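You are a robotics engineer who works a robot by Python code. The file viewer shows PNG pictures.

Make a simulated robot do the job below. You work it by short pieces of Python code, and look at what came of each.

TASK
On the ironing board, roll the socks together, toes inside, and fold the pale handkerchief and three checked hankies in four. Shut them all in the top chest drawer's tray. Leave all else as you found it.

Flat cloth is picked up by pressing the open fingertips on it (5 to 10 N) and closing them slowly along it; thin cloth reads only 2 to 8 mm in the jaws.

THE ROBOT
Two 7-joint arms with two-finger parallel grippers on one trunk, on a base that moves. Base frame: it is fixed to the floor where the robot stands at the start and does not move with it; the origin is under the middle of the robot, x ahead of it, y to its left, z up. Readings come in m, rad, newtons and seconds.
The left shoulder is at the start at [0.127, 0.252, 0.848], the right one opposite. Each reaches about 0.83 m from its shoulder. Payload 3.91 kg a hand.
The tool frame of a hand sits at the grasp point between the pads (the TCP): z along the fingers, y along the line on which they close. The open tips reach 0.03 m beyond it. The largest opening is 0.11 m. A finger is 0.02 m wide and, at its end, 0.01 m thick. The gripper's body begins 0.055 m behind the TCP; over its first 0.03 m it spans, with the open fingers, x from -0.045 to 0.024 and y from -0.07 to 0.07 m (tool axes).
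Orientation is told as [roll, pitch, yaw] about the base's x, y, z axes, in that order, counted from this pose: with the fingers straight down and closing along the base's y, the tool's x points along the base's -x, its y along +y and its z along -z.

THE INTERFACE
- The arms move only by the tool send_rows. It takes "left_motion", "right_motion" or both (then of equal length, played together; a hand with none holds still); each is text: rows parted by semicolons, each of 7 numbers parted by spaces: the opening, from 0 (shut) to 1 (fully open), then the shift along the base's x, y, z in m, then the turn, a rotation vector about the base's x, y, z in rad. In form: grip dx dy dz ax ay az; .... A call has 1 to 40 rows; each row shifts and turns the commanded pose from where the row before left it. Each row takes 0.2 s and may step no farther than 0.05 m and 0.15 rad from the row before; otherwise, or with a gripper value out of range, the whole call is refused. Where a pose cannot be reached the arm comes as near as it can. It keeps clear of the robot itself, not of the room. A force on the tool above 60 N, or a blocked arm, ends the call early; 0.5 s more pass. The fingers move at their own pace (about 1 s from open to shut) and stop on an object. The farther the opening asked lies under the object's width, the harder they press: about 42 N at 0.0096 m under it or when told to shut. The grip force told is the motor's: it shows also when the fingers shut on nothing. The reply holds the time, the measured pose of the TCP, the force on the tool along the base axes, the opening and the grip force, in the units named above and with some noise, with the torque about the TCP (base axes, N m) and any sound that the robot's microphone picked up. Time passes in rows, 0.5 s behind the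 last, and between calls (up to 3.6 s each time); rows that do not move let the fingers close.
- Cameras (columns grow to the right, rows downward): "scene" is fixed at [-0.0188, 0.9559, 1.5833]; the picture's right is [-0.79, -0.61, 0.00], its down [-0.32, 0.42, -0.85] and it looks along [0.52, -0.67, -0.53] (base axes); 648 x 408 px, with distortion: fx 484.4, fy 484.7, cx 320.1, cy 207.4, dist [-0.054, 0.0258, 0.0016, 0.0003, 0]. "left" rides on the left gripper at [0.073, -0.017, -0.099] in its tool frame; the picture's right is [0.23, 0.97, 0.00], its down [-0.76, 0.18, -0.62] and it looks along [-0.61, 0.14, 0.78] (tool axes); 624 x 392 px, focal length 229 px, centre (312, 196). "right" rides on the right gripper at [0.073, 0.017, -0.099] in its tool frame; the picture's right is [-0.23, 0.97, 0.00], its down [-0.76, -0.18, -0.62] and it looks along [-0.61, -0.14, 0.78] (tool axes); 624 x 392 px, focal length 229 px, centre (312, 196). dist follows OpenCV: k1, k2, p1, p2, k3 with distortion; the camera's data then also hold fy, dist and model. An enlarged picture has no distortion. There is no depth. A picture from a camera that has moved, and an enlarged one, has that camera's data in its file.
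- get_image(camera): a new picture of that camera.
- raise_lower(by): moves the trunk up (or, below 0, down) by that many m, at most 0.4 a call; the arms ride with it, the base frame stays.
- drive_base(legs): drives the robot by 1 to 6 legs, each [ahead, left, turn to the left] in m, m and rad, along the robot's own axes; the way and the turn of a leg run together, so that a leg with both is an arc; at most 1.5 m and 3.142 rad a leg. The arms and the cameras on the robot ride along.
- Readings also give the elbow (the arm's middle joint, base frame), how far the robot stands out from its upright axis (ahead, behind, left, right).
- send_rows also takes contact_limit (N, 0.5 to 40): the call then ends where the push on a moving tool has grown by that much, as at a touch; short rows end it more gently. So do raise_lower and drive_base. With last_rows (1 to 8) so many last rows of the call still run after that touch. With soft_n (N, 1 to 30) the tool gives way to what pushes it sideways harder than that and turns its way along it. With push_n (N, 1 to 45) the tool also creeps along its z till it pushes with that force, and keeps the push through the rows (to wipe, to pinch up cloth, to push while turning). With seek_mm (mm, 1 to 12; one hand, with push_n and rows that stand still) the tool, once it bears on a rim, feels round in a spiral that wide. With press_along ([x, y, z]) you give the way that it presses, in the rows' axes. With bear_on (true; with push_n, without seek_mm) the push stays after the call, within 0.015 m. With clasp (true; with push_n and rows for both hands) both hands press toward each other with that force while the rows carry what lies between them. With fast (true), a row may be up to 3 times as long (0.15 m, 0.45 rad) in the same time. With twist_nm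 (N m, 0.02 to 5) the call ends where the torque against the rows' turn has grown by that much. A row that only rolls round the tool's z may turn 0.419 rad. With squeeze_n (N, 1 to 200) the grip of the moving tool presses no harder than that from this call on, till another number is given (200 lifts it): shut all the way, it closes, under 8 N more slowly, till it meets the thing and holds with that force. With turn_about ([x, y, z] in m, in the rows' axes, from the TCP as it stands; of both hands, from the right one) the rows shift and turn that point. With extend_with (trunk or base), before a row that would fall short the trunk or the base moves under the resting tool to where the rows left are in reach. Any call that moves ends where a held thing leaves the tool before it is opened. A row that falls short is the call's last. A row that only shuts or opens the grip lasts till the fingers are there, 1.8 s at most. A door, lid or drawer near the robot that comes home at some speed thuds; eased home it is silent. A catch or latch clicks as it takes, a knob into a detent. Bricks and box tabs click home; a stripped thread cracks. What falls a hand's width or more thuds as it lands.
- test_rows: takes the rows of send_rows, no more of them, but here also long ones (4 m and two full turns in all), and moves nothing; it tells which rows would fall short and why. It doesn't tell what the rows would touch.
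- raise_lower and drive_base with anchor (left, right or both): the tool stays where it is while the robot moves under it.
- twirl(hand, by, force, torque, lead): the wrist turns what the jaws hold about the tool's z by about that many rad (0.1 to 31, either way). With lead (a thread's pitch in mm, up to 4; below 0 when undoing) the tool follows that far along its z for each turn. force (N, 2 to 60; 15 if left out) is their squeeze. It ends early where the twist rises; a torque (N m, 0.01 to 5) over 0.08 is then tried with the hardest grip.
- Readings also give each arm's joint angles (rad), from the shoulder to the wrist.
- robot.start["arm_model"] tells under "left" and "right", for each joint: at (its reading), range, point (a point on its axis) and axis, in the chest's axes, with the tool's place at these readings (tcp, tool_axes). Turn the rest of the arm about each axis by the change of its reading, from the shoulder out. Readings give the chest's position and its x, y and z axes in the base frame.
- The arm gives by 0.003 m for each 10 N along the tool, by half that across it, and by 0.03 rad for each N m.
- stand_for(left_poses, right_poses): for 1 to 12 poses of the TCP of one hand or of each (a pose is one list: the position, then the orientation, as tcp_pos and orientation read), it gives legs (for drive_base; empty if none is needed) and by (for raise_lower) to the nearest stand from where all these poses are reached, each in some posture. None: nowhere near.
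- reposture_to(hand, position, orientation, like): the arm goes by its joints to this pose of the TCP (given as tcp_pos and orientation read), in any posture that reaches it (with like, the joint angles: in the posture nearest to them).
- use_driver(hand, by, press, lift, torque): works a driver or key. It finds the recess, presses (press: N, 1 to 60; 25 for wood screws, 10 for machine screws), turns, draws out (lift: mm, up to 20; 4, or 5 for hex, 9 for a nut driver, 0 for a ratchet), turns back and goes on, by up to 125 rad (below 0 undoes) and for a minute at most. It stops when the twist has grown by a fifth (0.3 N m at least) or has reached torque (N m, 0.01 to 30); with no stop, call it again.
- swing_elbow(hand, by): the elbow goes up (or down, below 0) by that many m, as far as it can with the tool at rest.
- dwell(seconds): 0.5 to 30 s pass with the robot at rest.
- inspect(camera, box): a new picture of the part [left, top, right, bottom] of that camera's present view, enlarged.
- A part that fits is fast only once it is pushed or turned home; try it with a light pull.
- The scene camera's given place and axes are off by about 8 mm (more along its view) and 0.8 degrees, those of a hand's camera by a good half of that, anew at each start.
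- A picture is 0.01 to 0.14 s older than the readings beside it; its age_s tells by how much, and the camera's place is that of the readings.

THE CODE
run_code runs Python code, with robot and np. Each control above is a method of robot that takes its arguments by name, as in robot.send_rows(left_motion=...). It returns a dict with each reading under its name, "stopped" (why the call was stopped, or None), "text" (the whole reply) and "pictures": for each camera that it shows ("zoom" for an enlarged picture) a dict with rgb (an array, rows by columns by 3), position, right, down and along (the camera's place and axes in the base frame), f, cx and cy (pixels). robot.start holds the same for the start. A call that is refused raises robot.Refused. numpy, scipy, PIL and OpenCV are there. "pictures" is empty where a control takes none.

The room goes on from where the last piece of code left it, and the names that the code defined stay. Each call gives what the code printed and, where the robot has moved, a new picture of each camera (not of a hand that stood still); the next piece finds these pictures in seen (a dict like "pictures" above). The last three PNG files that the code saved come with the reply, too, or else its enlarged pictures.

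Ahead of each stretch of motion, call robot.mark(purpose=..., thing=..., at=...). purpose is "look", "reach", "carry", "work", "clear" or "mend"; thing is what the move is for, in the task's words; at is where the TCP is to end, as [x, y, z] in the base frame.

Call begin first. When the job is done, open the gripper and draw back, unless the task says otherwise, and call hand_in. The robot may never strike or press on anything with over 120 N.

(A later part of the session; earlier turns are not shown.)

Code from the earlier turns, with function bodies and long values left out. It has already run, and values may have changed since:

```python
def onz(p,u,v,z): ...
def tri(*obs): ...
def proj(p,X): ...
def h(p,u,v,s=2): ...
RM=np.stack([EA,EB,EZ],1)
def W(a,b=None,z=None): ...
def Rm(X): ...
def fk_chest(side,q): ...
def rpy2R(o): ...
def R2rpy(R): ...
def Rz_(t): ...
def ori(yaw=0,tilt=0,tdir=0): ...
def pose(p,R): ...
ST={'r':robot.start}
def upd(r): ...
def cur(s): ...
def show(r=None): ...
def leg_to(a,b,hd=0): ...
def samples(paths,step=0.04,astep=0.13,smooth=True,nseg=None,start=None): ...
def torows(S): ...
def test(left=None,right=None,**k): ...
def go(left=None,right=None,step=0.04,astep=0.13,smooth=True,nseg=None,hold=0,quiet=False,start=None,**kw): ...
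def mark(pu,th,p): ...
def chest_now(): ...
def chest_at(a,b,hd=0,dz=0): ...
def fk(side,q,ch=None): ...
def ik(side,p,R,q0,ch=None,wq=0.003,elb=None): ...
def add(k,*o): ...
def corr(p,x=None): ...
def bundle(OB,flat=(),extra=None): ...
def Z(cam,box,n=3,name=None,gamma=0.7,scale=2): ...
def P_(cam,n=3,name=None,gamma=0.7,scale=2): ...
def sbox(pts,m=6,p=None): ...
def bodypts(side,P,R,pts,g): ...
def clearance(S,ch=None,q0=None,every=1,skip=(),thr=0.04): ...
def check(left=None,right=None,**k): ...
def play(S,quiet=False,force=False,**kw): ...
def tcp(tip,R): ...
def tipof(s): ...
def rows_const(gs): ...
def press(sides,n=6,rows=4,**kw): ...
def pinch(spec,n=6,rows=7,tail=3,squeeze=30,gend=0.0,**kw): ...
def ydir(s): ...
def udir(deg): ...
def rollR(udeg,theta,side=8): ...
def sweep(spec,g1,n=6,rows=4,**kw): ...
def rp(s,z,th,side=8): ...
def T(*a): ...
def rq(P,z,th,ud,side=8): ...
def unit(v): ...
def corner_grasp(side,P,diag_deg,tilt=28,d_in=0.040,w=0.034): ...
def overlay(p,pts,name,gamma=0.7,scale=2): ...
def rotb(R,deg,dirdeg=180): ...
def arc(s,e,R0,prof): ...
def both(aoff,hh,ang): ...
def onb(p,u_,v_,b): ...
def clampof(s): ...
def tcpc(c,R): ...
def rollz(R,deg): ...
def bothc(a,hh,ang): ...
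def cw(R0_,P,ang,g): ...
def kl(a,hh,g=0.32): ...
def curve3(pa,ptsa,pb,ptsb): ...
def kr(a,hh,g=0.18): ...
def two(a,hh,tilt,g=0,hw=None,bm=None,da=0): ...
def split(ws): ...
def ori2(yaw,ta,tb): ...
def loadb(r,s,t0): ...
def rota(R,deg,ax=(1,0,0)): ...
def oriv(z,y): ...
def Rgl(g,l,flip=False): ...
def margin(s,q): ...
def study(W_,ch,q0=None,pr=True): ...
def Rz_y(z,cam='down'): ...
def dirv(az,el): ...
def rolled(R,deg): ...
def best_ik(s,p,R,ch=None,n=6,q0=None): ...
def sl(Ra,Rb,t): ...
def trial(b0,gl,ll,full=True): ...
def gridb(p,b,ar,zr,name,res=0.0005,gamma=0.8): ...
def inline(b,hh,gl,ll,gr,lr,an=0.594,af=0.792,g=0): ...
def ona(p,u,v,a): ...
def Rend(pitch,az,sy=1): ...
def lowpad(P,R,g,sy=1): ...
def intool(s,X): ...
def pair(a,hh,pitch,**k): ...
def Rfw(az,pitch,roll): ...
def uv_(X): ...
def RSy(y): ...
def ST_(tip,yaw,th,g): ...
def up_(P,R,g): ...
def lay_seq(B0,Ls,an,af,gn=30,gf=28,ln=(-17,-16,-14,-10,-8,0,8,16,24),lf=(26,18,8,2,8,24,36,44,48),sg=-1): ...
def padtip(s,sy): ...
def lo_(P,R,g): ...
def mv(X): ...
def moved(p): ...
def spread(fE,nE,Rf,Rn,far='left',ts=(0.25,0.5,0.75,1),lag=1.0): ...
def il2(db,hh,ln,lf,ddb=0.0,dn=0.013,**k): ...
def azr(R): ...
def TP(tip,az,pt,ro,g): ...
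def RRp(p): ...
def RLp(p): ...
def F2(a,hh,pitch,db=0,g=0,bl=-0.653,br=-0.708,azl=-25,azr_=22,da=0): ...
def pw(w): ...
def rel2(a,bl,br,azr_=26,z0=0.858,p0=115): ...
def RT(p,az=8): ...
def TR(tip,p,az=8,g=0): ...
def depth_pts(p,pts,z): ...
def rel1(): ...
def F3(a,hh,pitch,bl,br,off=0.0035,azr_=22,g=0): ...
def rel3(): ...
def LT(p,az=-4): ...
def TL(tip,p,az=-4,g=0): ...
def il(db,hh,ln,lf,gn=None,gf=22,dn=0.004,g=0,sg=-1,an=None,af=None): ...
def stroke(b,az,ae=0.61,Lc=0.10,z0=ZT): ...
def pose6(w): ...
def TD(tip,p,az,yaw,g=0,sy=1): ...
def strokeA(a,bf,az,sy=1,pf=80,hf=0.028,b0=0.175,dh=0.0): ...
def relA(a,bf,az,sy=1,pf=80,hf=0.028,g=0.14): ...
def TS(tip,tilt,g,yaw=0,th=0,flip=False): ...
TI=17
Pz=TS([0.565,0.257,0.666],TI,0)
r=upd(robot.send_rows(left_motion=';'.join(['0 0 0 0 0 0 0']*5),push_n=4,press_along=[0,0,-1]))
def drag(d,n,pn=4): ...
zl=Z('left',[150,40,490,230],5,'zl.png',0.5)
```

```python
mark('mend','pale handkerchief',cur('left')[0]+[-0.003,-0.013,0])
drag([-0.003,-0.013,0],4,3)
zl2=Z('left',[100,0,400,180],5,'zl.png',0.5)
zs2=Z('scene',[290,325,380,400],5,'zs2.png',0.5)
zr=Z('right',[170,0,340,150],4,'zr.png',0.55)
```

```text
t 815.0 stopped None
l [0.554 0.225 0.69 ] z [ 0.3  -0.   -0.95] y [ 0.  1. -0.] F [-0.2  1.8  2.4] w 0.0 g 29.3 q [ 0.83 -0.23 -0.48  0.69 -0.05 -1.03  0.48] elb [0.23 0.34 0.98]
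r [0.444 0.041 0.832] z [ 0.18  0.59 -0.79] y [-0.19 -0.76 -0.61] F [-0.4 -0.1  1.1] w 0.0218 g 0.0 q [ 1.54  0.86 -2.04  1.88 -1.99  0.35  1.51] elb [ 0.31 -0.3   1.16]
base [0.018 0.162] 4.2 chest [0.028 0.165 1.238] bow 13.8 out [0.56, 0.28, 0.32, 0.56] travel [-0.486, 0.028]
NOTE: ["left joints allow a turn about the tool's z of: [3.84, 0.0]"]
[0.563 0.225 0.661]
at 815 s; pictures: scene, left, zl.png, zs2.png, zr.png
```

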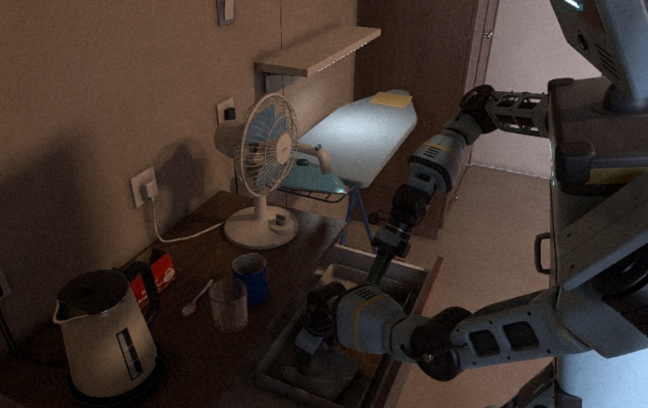

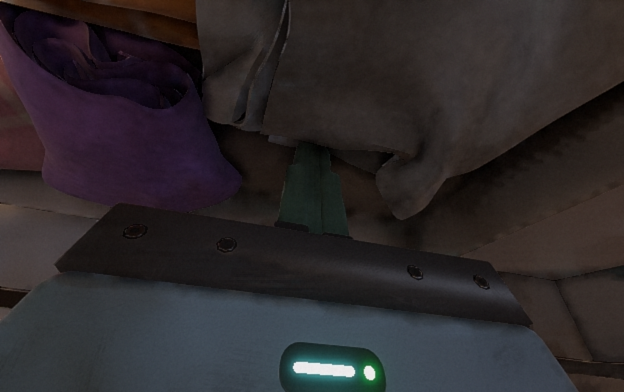

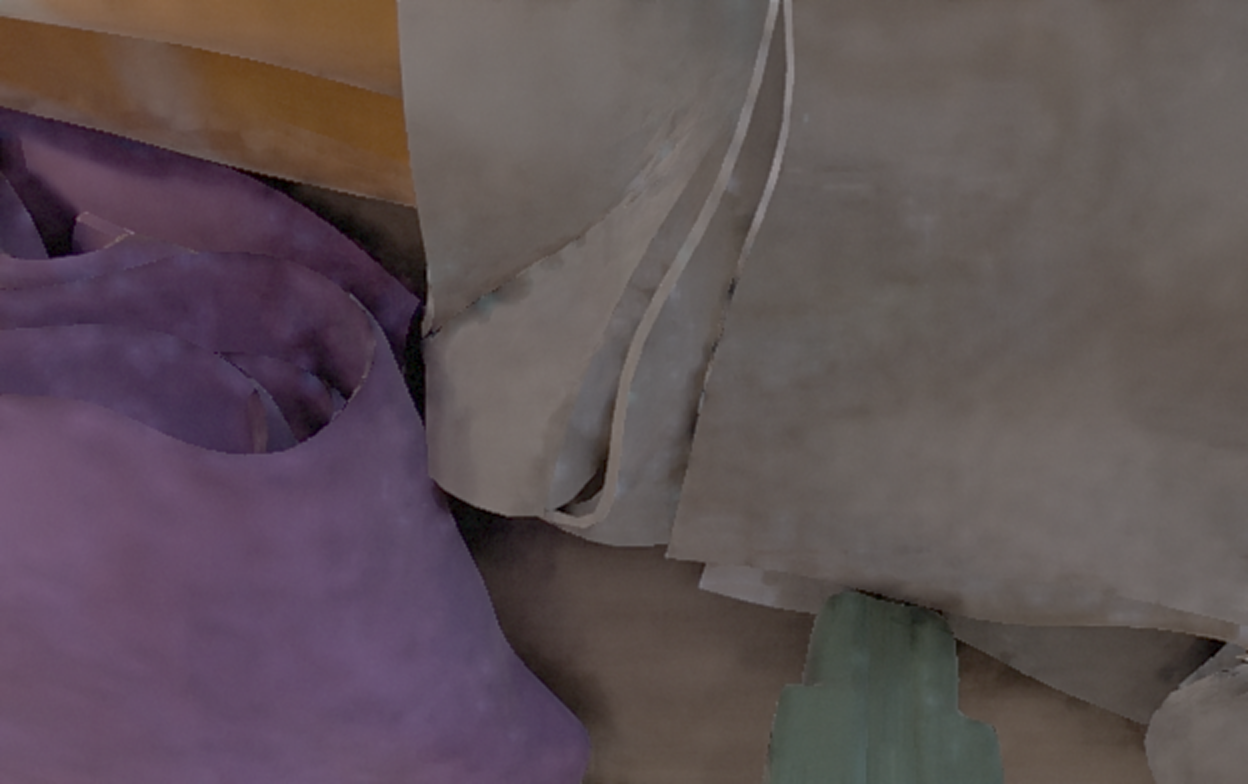

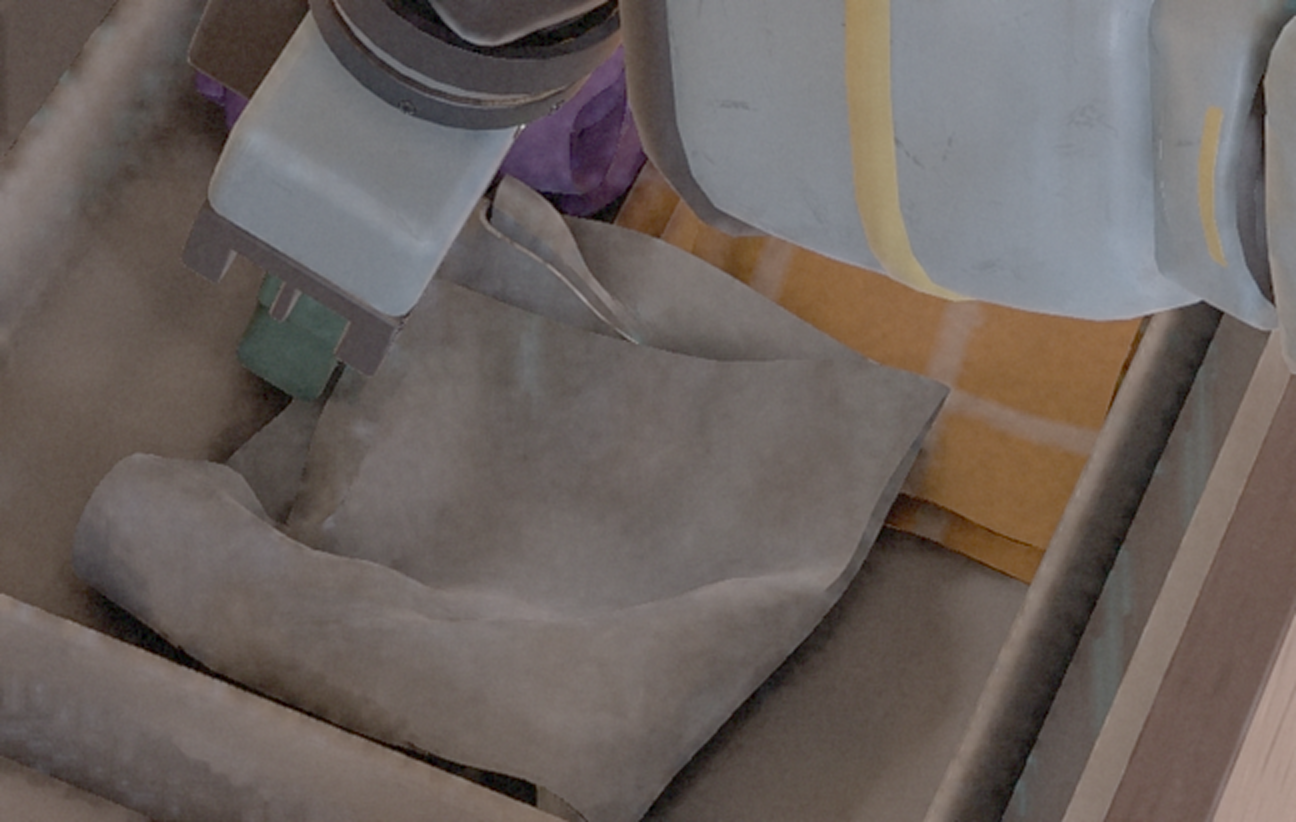

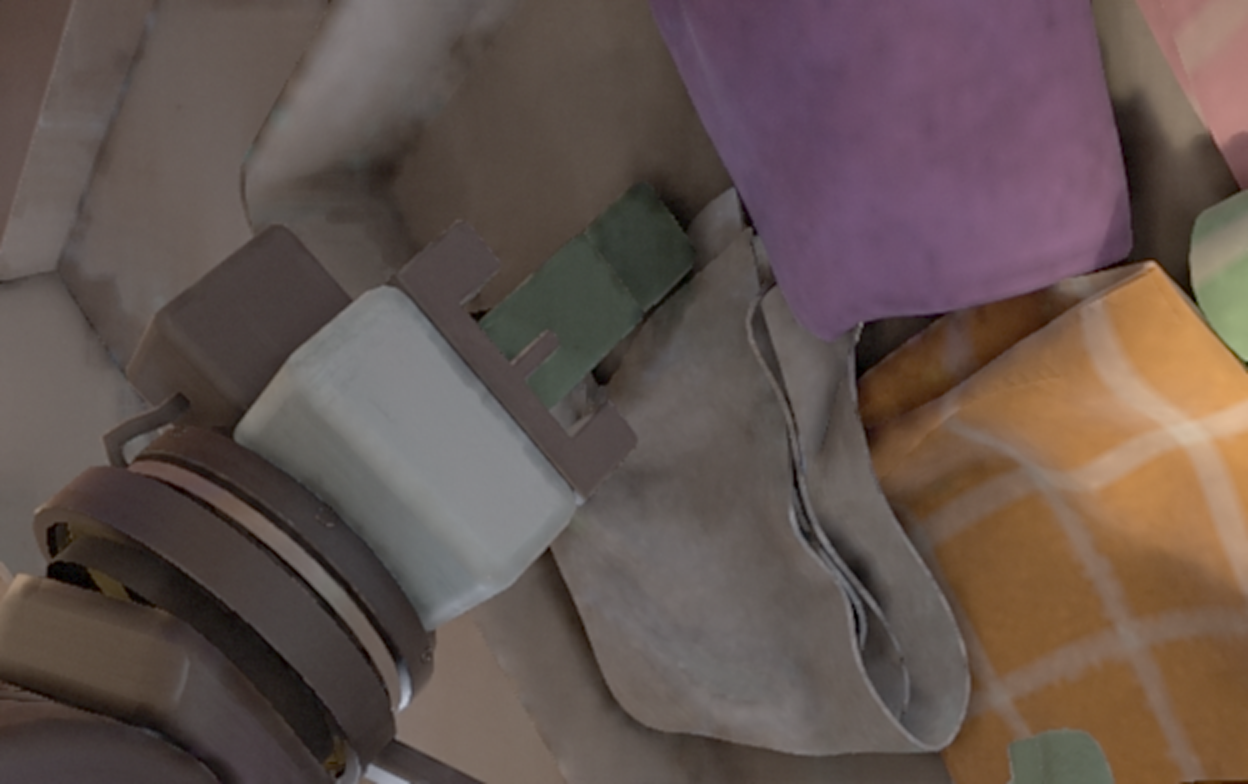

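```python
for bb,t0_,t1_ in [(0.25,22,45),(0.30,22,45),(0.36,22,45),(0.36,30,50),(0.30,32,50)]:
    WP=[TS([0.567,0.226,0.682],TI,0),TS([0.535,0.24,0.765],22,0),TS([0.43,(0.24+bb)/2,0.815],25,0),TS([0.325,bb,0.812],t0_,0),TS([0.283,bb,0.785],t0_,0),TS([0.29,bb,0.735],t0_,0),TS([0.46,bb,0.735],(t0_+t1_)/2,0),TS([0.615,bb,0.735],t1_,0)]
    print('---',bb,t0_,t1_)
    test(WP,None)
    S=samples({'left':WP})
    clearance(S,every=1,skip=('dfront','dinner'))
```

```text
--- 0.25 22 45
TEST 23 rows: every row is in reach
left ik err 0.0000 q [ 0.66 -0.07 -0.6   1.11 -0.29 -0.84  0.69] elb [0.19 0.39 0.94]
near: {('left', 'chest'): (0.009, 'fing', 23), ('left', 'socks'): (0.02, 'body', 0), ('left', 'orange'): (0.038, 'fing', 0)}
--- 0.3 22 45
TEST 24 rows: every row is in reach
left ik err 0.0000 q [ 0.62  0.01 -0.52  1.2  -0.2  -0.82  0.57] elb [0.18 0.42 0.93]
near: {('left', 'chest'): (0.009, 'fing', 24), ('left', 'socks'): (0.02, 'body', 0), ('left', 'orange'): (0.038, 'fing', 0)}
--- 0.36 22 45
TEST 24 rows: every row is in reach
left ik err 0.0000 q [ 0.58  0.08 -0.42  1.26 -0.08 -0.8   0.42] elb [0.16 0.44 0.93]
near: {('left', 'chest'): (0.009, 'fing', 24), ('left', 'socks'): (0.02, 'body', 0), ('left', 'orange'): (0.038, 'fing', 0), ('left', 'rimL'): (0.038, 'fing', 24)}
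--- 0.36 30 50
TEST 25 rows: every row is in reach
left ik err 0.0000 q [ 0.55  0.1  -0.44  1.26 -0.16 -0.7   0.5 ] elb [0.15 0.45 0.92]
near: {('left', 'chest'): (0.012, 'fing', 25), ('left', 'socks'): (0.02, 'body', 0), ('left', 'orange'): (0.038, 'fing', 0), ('left', 'rimL'): (0.033, 'cam', 25)}
--- 0.3 32 50
TEST 24 rows: every row is in reach
left ik err 0.0000 q [ 0.59  0.03 -0.56  1.2  -0.29 -0.73  0.68] elb [0.17 0.42 0.93]
near: {('left', 'chest'): (0.012, 'fing', 24), ('left', 'socks'): (0.02, 'body', 0), ('left', 'orange'): (0.038, 'fing', 0)}
at 815 s; pictures: scene
```

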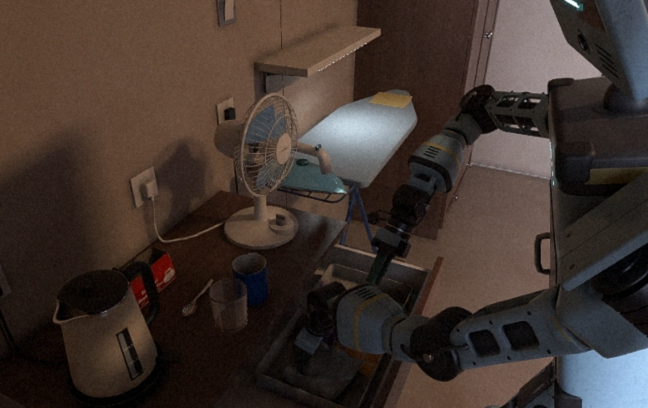

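```python
WP=[TS([0.566,0.226,0.680],TI,0),TS([0.535,0.24,0.765],22,0),TS([0.47,0.255,0.81],25,0)]
mark('clear','pale handkerchief',WP[-1][0])
go(WP,None,step=[0.01,0.032,0.04])
pl=P_('left',5,'l.png',0.55)
zr=Z('right',[170,0,340,150],4,'zr.png',0.55)
zs=Z('scene',[250,260,420,408],4,'zs.png',0.55)
```

```text
t 817.2 stopped None
l [0.457 0.254 0.836] z [ 0.42 -0.   -0.91] y [0. 1. 0.] F [-0.1  1.3 -0.5] w 0.0 g 29.1 q [ 0.43 -0.05 -0.54  1.8  -0.14 -1.6   0.44] elb [0.12 0.39 0.91]
r [0.444 0.041 0.832] z [ 0.18  0.59 -0.79] y [-0.19 -0.76 -0.61] F [-0.2 -0.4  1.2] w 0.0218 g 0.1 q [ 1.54  0.86 -2.04  1.88 -1.99  0.35  1.51] elb [ 0.31 -0.3   1.16]
base [0.018 0.162] 4.2 chest [0.028 0.165 1.238] bow 13.8 out [0.48, 0.28, 0.31, 0.56] travel [-0.486, 0.028]
NOTE: ["left joints allow a turn about the tool's z of: [5.236, -0.175]"]
at 817 s; pictures: scene, left, l.png, zr.png, zs.png
```

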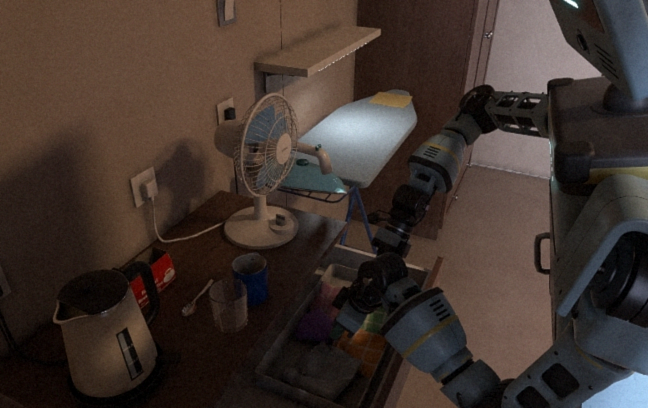

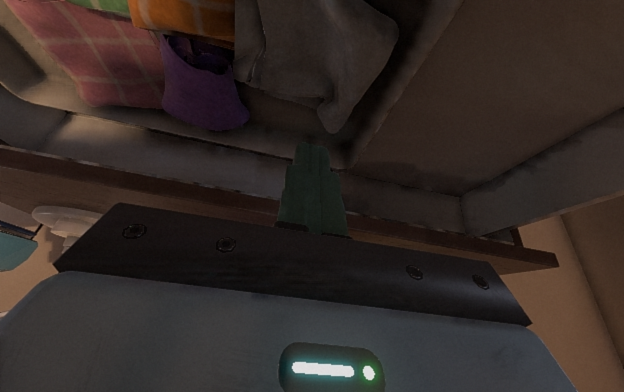

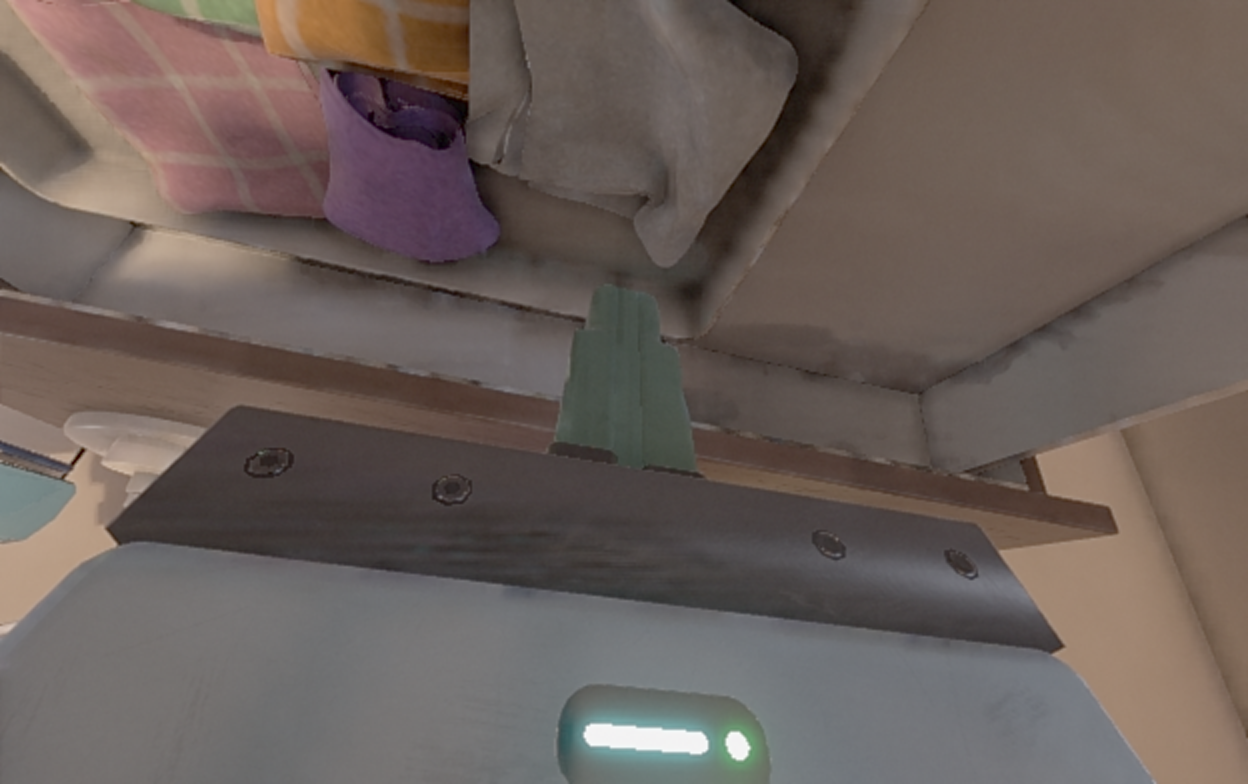

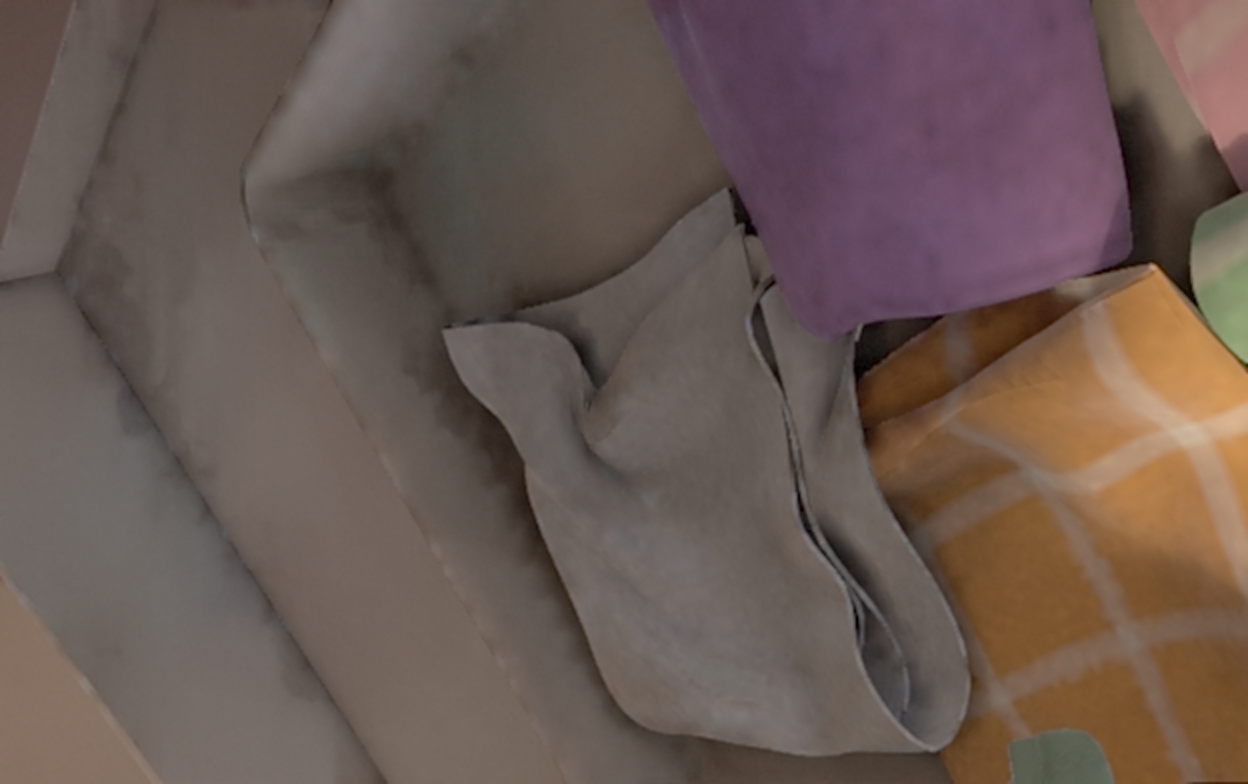

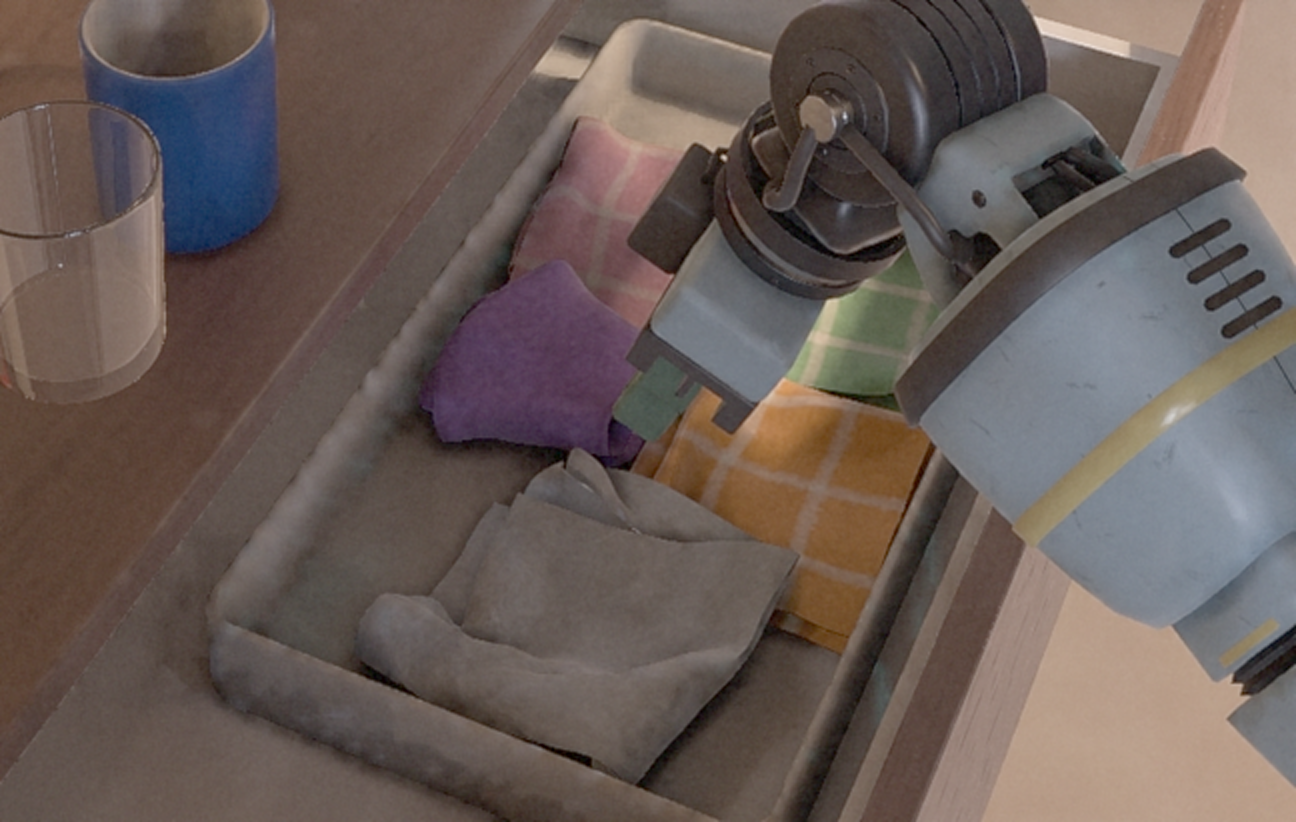

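```python
print(robot.start['arm_model']['left'].keys() if hasattr(robot.start['arm_model']['left'],'keys') else '')
try: print([np.round(j['range'],2).tolist() for j in robot.start['arm_model']['left']['joints']])
except Exception as e: print(e)
pr0,Rr0=cur('right')
for bb,t0_ in [(0.33,30),(0.36,36),(0.40,36)]:
    WL=[TS([0.335,bb-0.01,0.812],t0_,0),TS([0.287,bb,0.788],t0_,0),TS([0.29,bb,0.735],t0_,0)]
    WR=[(pr0+[-0.05,-0.11,0.05],Rr0,0.6),(pr0+[-0.075,-0.16,0.065],Rr0,0.8),(pr0+[-0.10,-0.21,0.075],Rr0,1.0)]
    print('---',bb,t0_);print(check(WL,WR))
    S=samples({'left':WL});q=np.array(ST['r']['left_joint angles'])
    for p,R,g in S['left']:
        q,e,ea,pts=ik('left',p,R,q,None);print(q.round(2),pts[3].round(2),pts[5].round(2))
```

```text
dict_keys(['at', 'range', 'point', 'axis', 'slides', 'tcp', 'tool_axes'])
'joints'
--- 0.33 30
TEST 8 rows: every row is in reach
left ik err 0.0000 q [-0.18  0.29 -0.56  2.17 -0.27 -1.22  0.59] elb [-0.08  0.49  0.93]
right ik err 0.0001 q [ 1.7   1.66 -2.09  2.15 -1.25  0.59  0.43] elb [ 0.09 -0.42  1.22]
hands (0.111, 'body', 'body', 0)
near: {('left', 'dfront'): (0.014, 'fing', 8)}
True
[ 0.43 -0.05 -0.54  1.8  -0.14 -1.6   0.45] [0.12 0.39 0.91] [0.38 0.25 1.01]
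[ 0.31  0.02 -0.54  1.97 -0.15 -1.61  0.44] [0.08 0.41 0.9 ] [0.33 0.28 1.01]
[ 0.2   0.09 -0.54  2.11 -0.16 -1.59  0.45] [0.04 0.43 0.9 ] [0.29 0.3  1.01]
[ 0.09  0.16 -0.54  2.21 -0.18 -1.56  0.46] [0.   0.45 0.9 ] [0.26 0.31 1.  ]
[-0.    0.21 -0.55  2.3  -0.21 -1.52  0.48] [-0.03  0.47  0.91] [0.23 0.32 1.  ]
[-0.11  0.26 -0.56  2.35 -0.24 -1.46  0.51] [-0.06  0.48  0.92] [0.19 0.33 0.99]
[-0.17  0.29 -0.56  2.34 -0.26 -1.39  0.54] [-0.08  0.49  0.93] [0.18 0.33 0.98]
[-0.18  0.3  -0.56  2.27 -0.27 -1.31  0.56] [-0.08  0.49  0.93] [0.18 0.33 0.96]
[-0.17  0.29 -0.56  2.17 -0.27 -1.22  0.59] [-0.08  0.49  0.93] [0.18 0.33 0.93]
--- 0.36 36
TEST 9 rows: every row is in reach
left ik err 0.0000 q [-0.27  0.35 -0.48  2.18 -0.3  -1.03  0.6 ] elb [-0.11  0.51  0.94]
right ik err 0.0001 q [ 1.71  1.66 -2.1   2.15 -1.26  0.59  0.43] elb [ 0.09 -0.42  1.22]
hands (0.111, 'body', 'body', 0)
near: {('left', 'dfront'): (0.017, 'fing', 9)}
True
[ 0.43 -0.05 -0.54  1.8  -0.14 -1.6   0.45] [0.12 0.39 0.91] [0.38 0.25 1.01]
[ 0.32  0.03 -0.53  1.95 -0.14 -1.58  0.44] [0.08 0.42 0.9 ] [0.34 0.28 1.01]
[ 0.22  0.11 -0.52  2.08 -0.14 -1.54  0.44] [0.05 0.44 0.9 ] [0.31 0.31 1.  ]
[ 0.11  0.18 -0.5   2.18 -0.15 -1.49  0.45] [0.01 0.46 0.9 ] [0.27 0.33 1.  ]
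[ 0.01  0.24 -0.49  2.27 -0.17 -1.42  0.47] [-0.02  0.48  0.91] [0.24 0.34 0.99]
[-0.1   0.29 -0.48  2.33 -0.21 -1.34  0.5 ] [-0.06  0.49  0.92] [0.21 0.35 0.99]
[-0.2   0.34 -0.48  2.37 -0.24 -1.27  0.53] [-0.09  0.51  0.93] [0.18 0.36 0.98]
[-0.27  0.36 -0.48  2.35 -0.27 -1.19  0.56] [-0.11  0.51  0.95] [0.16 0.36 0.97]
[-0.28  0.36 -0.48  2.28 -0.28 -1.12  0.58] [-0.11  0.51  0.95] [0.16 0.36 0.94]
[-0.27  0.35 -0.48  2.18 -0.3  -1.03  0.61] [-0.11  0.51  0.94] [0.16 0.36 0.91]
--- 0.4 36
TEST 10 rows: every row is in reach
left ik err 0.0000 q [-0.32  0.37 -0.34  2.19 -0.18 -0.97  0.51] elb [-0.12  0.52  0.95]
right ik err 0.0001 q [ 1.72  1.66 -2.11  2.15 -1.26  0.59  0.43] elb [ 0.09 -0.42  1.22]
hands (0.111, 'body', 'body', 0)
near: {('left', 'dfront'): (0.017, 'fing', 10)}
True
[ 0.43 -0.05 -0.54  1.8  -0.14 -1.6   0.45] [0.12 0.39 0.91] [0.38 0.25 1.01]
[ 0.34  0.03 -0.51  1.93 -0.12 -1.58  0.42] [0.09 0.42 0.9 ] [0.35 0.29 1.01]
[ 0.25  0.11 -0.48  2.05 -0.1  -1.55  0.41] [0.06 0.44 0.9 ] [0.32 0.32 1.  ]
[ 0.16  0.19 -0.44  2.15 -0.08 -1.5   0.41] [0.03 0.47 0.9 ] [0.29 0.34 1.  ]
[ 0.06  0.25 -0.41  2.23 -0.07 -1.44  0.41] [-0.01  0.49  0.91] [0.26 0.36 1.  ]
[-0.04  0.31 -0.38  2.3  -0.07 -1.37  0.42] [-0.04  0.5   0.92] [0.23 0.38 0.99]
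[-0.14  0.35 -0.35  2.36 -0.09 -1.29  0.44] [-0.07  0.52  0.93] [0.21 0.39 0.99]
[-0.26  0.39 -0.33  2.39 -0.11 -1.22  0.47] [-0.1   0.52  0.95] [0.18 0.4  0.98]
[-0.33  0.4  -0.33  2.37 -0.14 -1.13  0.49] [-0.12  0.53  0.96] [0.16 0.4  0.97]
[-0.33  0.39 -0.33  2.3  -0.16 -1.06  0.5 ] [-0.12  0.52  0.96] [0.16 0.4  0.94]
[-0.32  0.38 -0.34  2.19 -0.18 -0.97  0.51] [-0.12  0.52  0.95] [0.16 0.4  0.91]
at 817 s; pictures: scene
```

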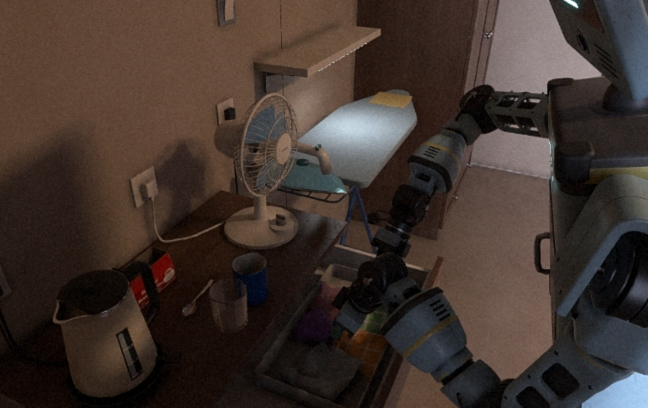

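```python
print(np.round(robot.start['arm_model']['left']['range'],2).tolist())
Pq=TL([0.457,0.257,0.764],76,-8,0);R=RM.T@Pq[1]
o=Pq[0]+R@np.array([0.073,-0.017,-0.099])
for u,v in [(20,270),(5,250),(38,273),(5,320)]:
    d=R@(np.array([0.23,0.97,0])*(u-312)/229+np.array([-0.76,0.18,-0.62])*(v-196)/229+np.array([-0.61,0.14,0.78]));d/=np.linalg.norm(d)
    print(o.round(2),d.round(2),[(o+d*(z-o[2])/d[2]).round(2).tolist() for z in (0.75,0.5,0.0)])
ps=P_('scene',4,'s.png',0.6)
```

```text
[[-1.15, 2.97], [-0.4, 2.57], [-2.57, 2.57], [0.03, 2.51], [-2.86, 2.86], [-2.01, 2.01], [-3.0, 3.0]]
[0.41 0.35 0.87] [-0.55 -0.74 -0.39] [[0.24, 0.12, 0.75], [-0.11, -0.35, 0.5], [-0.8, -1.28, 0.0]]
[0.41 0.35 0.87] [-0.57 -0.7  -0.43] [[0.25, 0.15, 0.75], [-0.08, -0.25, 0.5], [-0.75, -1.06, 0.0]]
[0.41 0.35 0.87] [-0.52 -0.76 -0.39] [[0.25, 0.11, 0.75], [-0.08, -0.37, 0.5], [-0.75, -1.34, -0.0]]
[0.41 0.35 0.87] [-0.55 -0.78 -0.29] [[0.17, 0.01, 0.75], [-0.31, -0.67, 0.5], [-1.27, -2.04, 0.0]]
at 817 s; pictures: s.png
```

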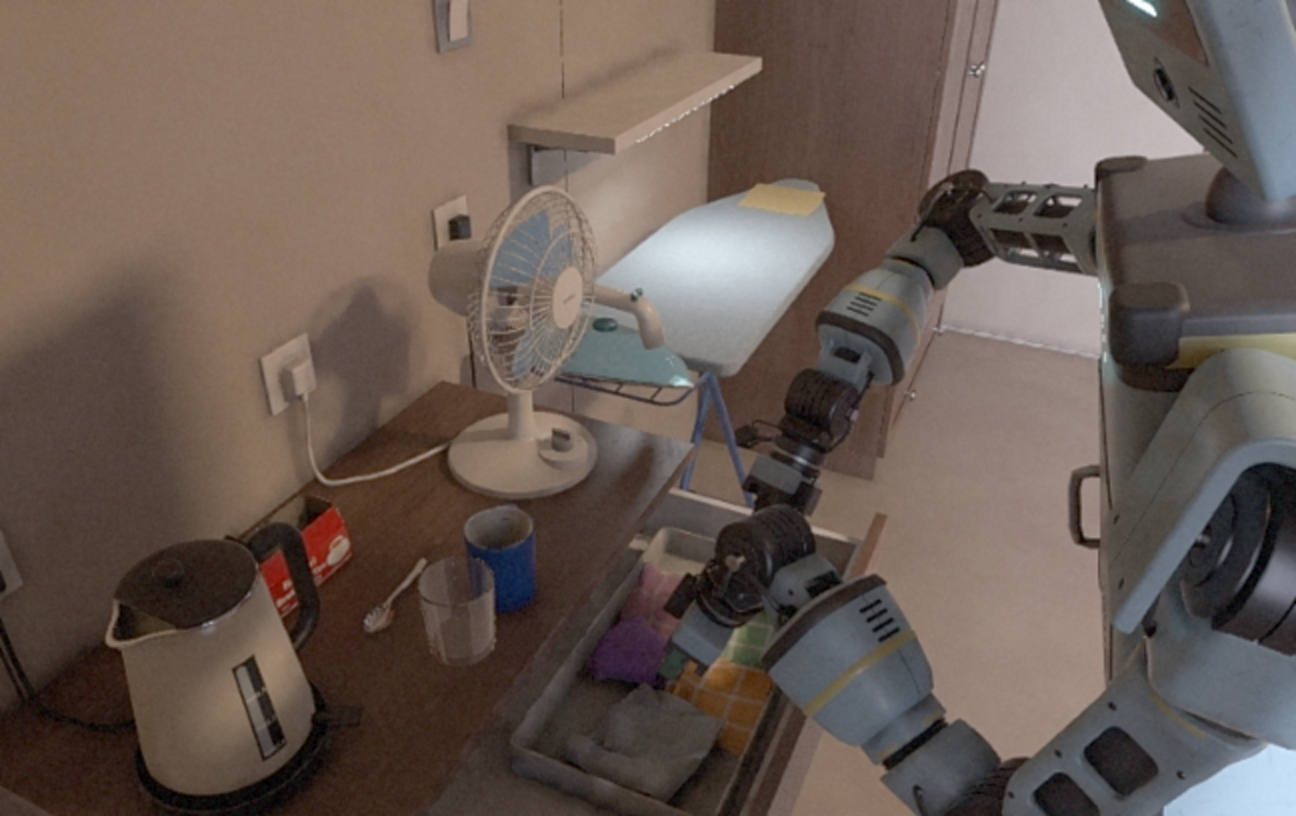

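```python
BB=0.36;T0=26
WL=[TS([0.335,BB-0.012,0.812],T0,0),TS([0.289,BB,0.788],T0,0),TS([0.293,BB,0.735],T0,0)]
WR=[(pr0+[-0.05,-0.11,0.05],Rr0,0.6),(pr0+[-0.07,-0.15,0.06],Rr0,0.8),(pr0+[-0.085,-0.19,0.065],Rr0,1.0)]
if check(WL,WR,step=[0.04,0.03,0.025]):
    mark('reach','top chest drawer',WL[-1][0])
    go(WL,WR,step=[0.04,0.03,0.025])
pl=P_('left',4,'l.png',0.6)
pr=P_('right',4,'r.png',0.6)
zs=Z('scene',[250,250,480,408],4,'zs.png',0.55)
```

```text
TEST 10 rows: every row is in reach
left ik err 0.0000 q [-0.17  0.3  -0.45  2.18 -0.13 -1.28  0.49] elb [-0.08  0.5   0.93]
right ik err 0.0001 q [ 1.69  1.56 -2.11  2.13 -1.3   0.53  0.52] elb [ 0.12 -0.41  1.21]
hands (0.111, 'body', 'body', 0)
near: {('left', 'dfront'): (0.009, 'fing', 10)}
t 819.6 stopped None
l [0.279 0.36  0.762] z [ 0.44  0.   -0.9 ] y [0. 1. 0.] F [-0.4  1.1 -0.1] w 0.0 g 28.9 q [-0.16  0.31 -0.45  2.18 -0.13 -1.29  0.49] elb [-0.08  0.5   0.93]
r [ 0.358 -0.149  0.896] z [ 0.19  0.58 -0.79] y [-0.19 -0.77 -0.61] F [-0.2 -0.1  1. ] w 0.1098 g 0.0 q [ 1.69  1.56 -2.11  2.13 -1.31  0.52  0.52] elb [ 0.11 -0.42  1.21]
base [0.018 0.162] 4.2 chest [0.028 0.165 1.238] bow 13.8 out [0.38, 0.28, 0.41, 0.65] travel [-0.486, 0.028]
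NOTE: ["left joints allow a turn about the tool's z of: [5.236, -0.524]", "right joints allow a turn about the tool's z of: [2.443, -3.491]"]
at 820 s; pictures: scene, right, left, l.png, r.png, zs.png
```

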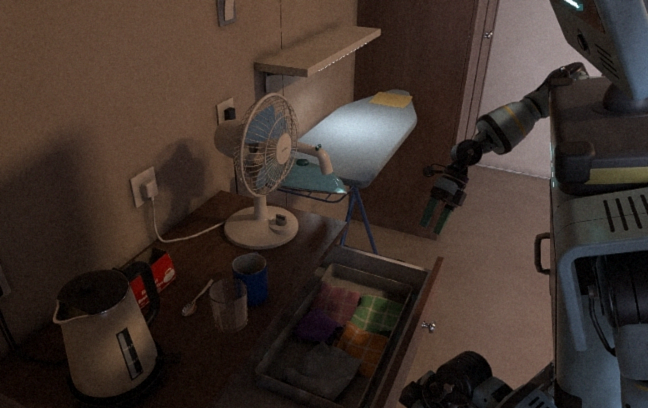

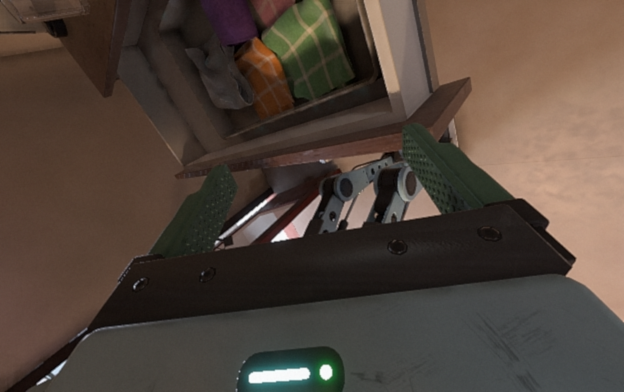

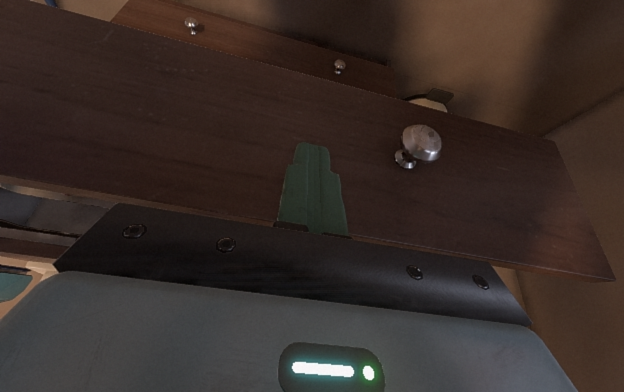

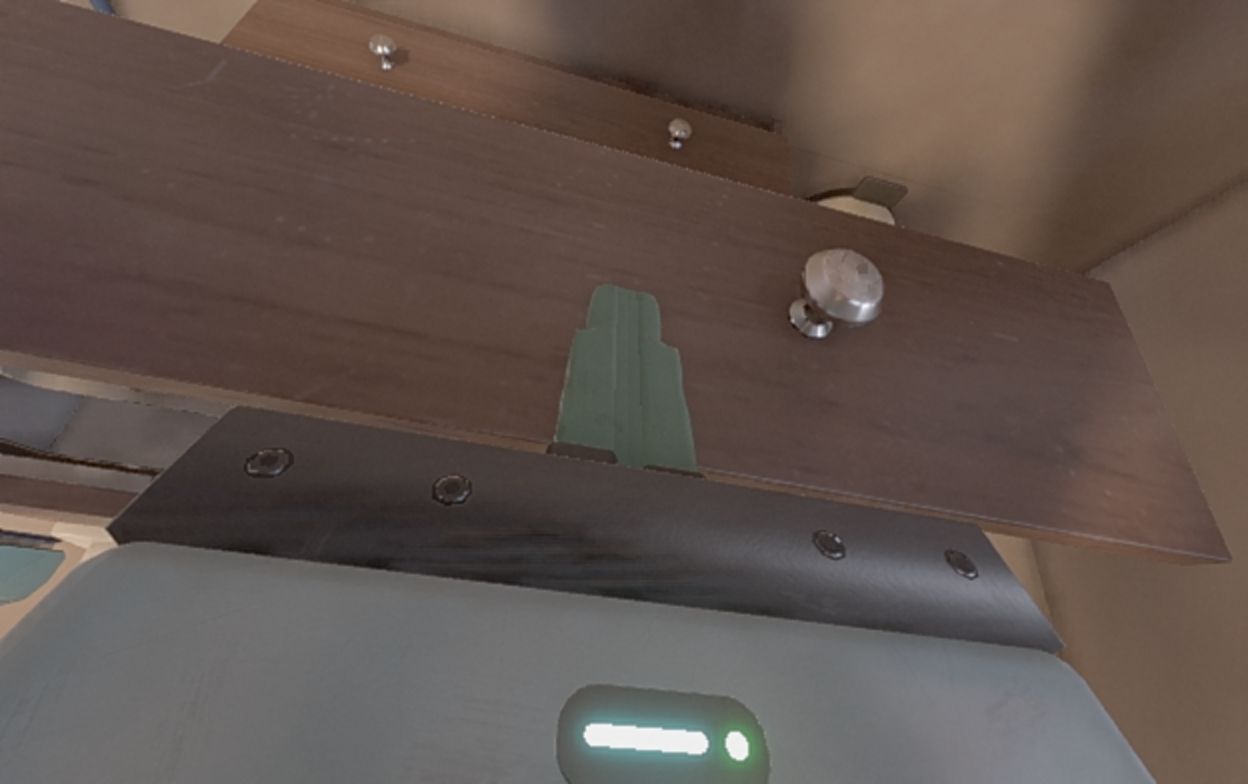

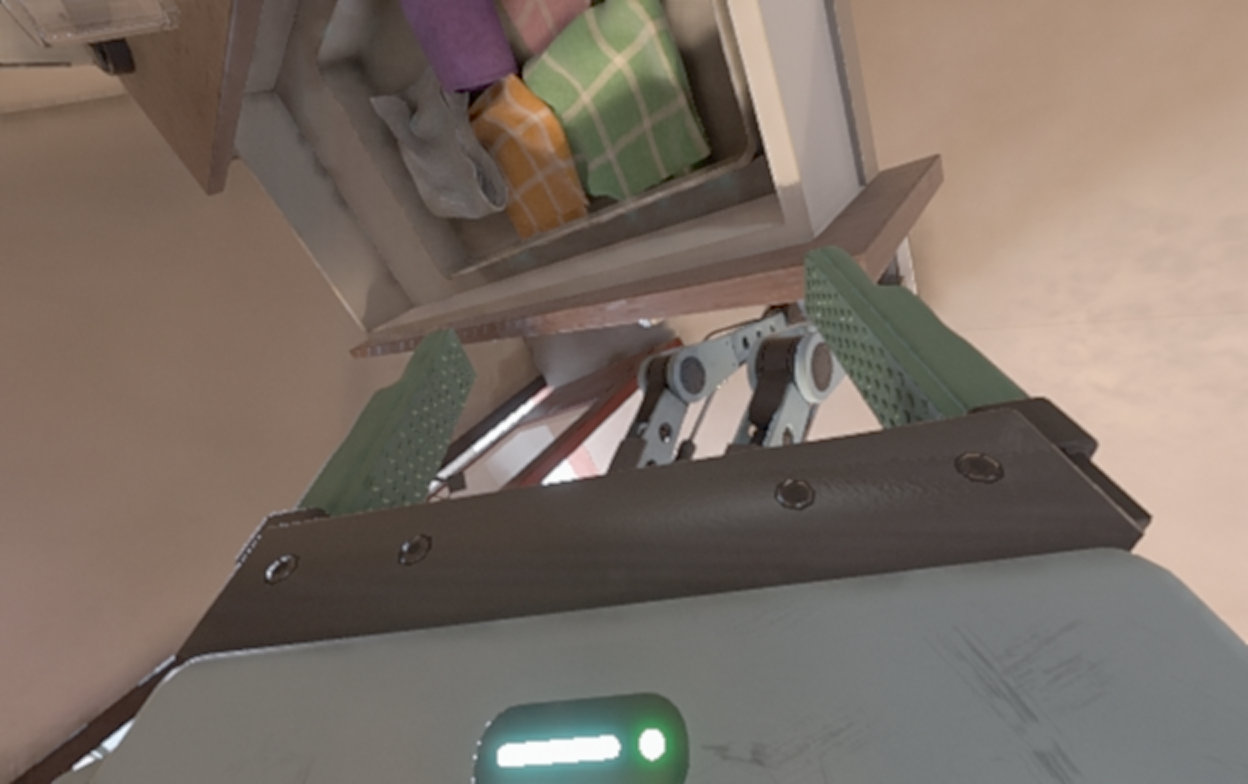

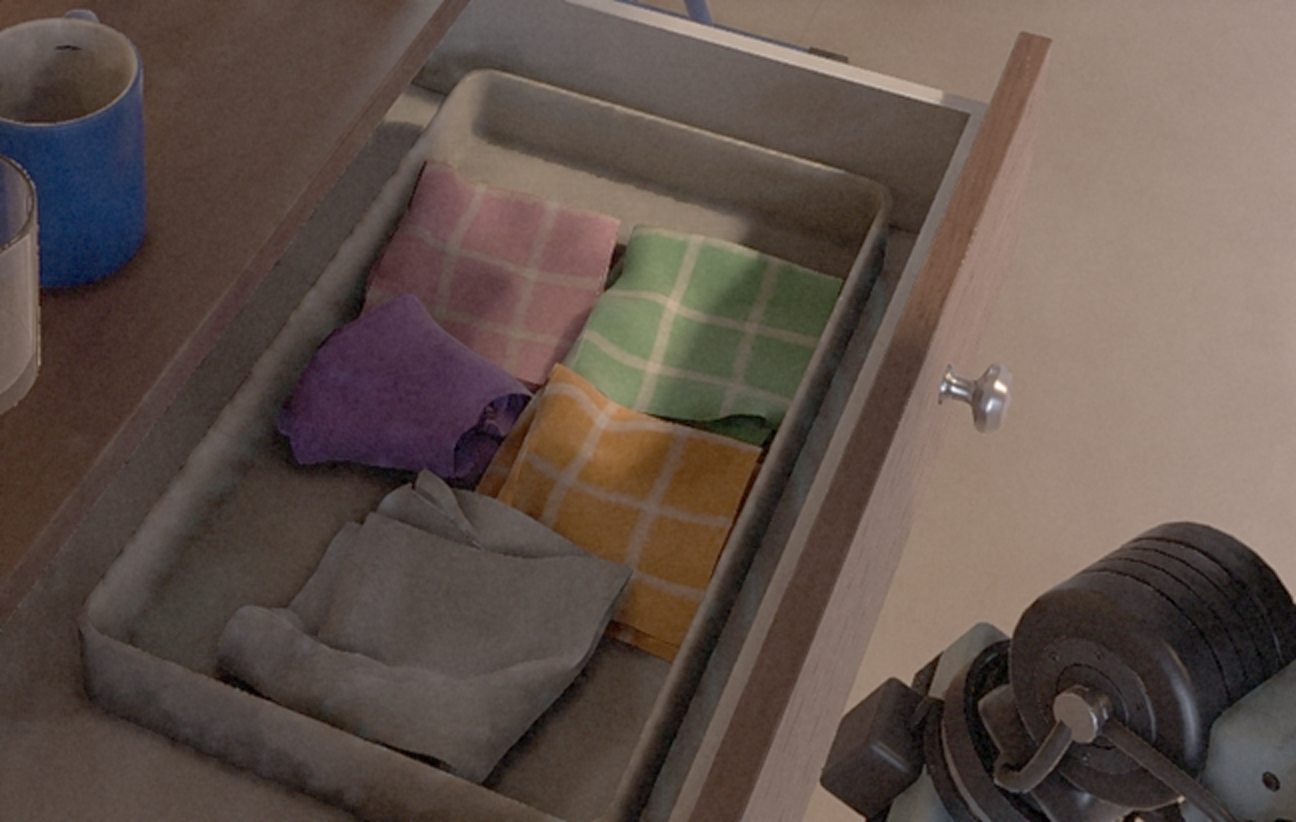

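```python
a_=0.293+np.cumsum([0.008,0.007,0.007,0.009,0.014,0.02,0.025,0.027,0.027,0.027,0.027,0.025,0.022,0.018,0.013,0.008,0.004])
print(a_[-1])
p0,R0=cur('left')
S={'left':[(p0,R0,0)]+[TS([a,BB,0.735],T0+(45-T0)*(a-0.293)/(a_[-1]-0.293),0) for a in a_]}
clearance(S,skip=('dfront','dinner','rimL','rimN','rimF','orange','socks','col1'))
mark('work','top chest drawer',S['left'][-1][0])
r=play(S)
print(tipof('left').round(4))
pl=P_('left',4,'l.png',0.6)
zs=Z('scene',[150,200,420,408],4,'zs.png',0.55)
```

```text
0.581
left ik err 0.0000 q [ 0.48  0.12 -0.43  1.41 -0.1  -0.85  0.45] elb [0.13 0.45 0.92]
near: {}
t 823.4 stopped None
l [0.553 0.361 0.754] z [ 0.69  0.   -0.72] y [-0.01  1.   -0.  ] F [-14.8   2.5  -1.4] w 0.0 g 28.5 q [ 0.48  0.13 -0.44  1.42 -0.09 -0.87  0.46] elb [0.13 0.46 0.92]
r [ 0.358 -0.149  0.897] z [ 0.19  0.58 -0.79] y [-0.19 -0.77 -0.61] F [-0.2 -0.3  1. ] w 0.1098 g 0.1 q [ 1.7   1.56 -2.1   2.13 -1.32  0.52  0.52] elb [ 0.12 -0.42  1.22]
base [0.018 0.162] 4.2 chest [0.027 0.165 1.238] bow 13.9 out [0.57, 0.28, 0.35, 0.65] travel [-0.486, 0.028]
NOTE: ["left joints allow a turn about the tool's z of: [5.236, -0.873]"]
[0.574 0.361 0.732]
at 823 s; pictures: scene, left, l.png, zs.png
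```

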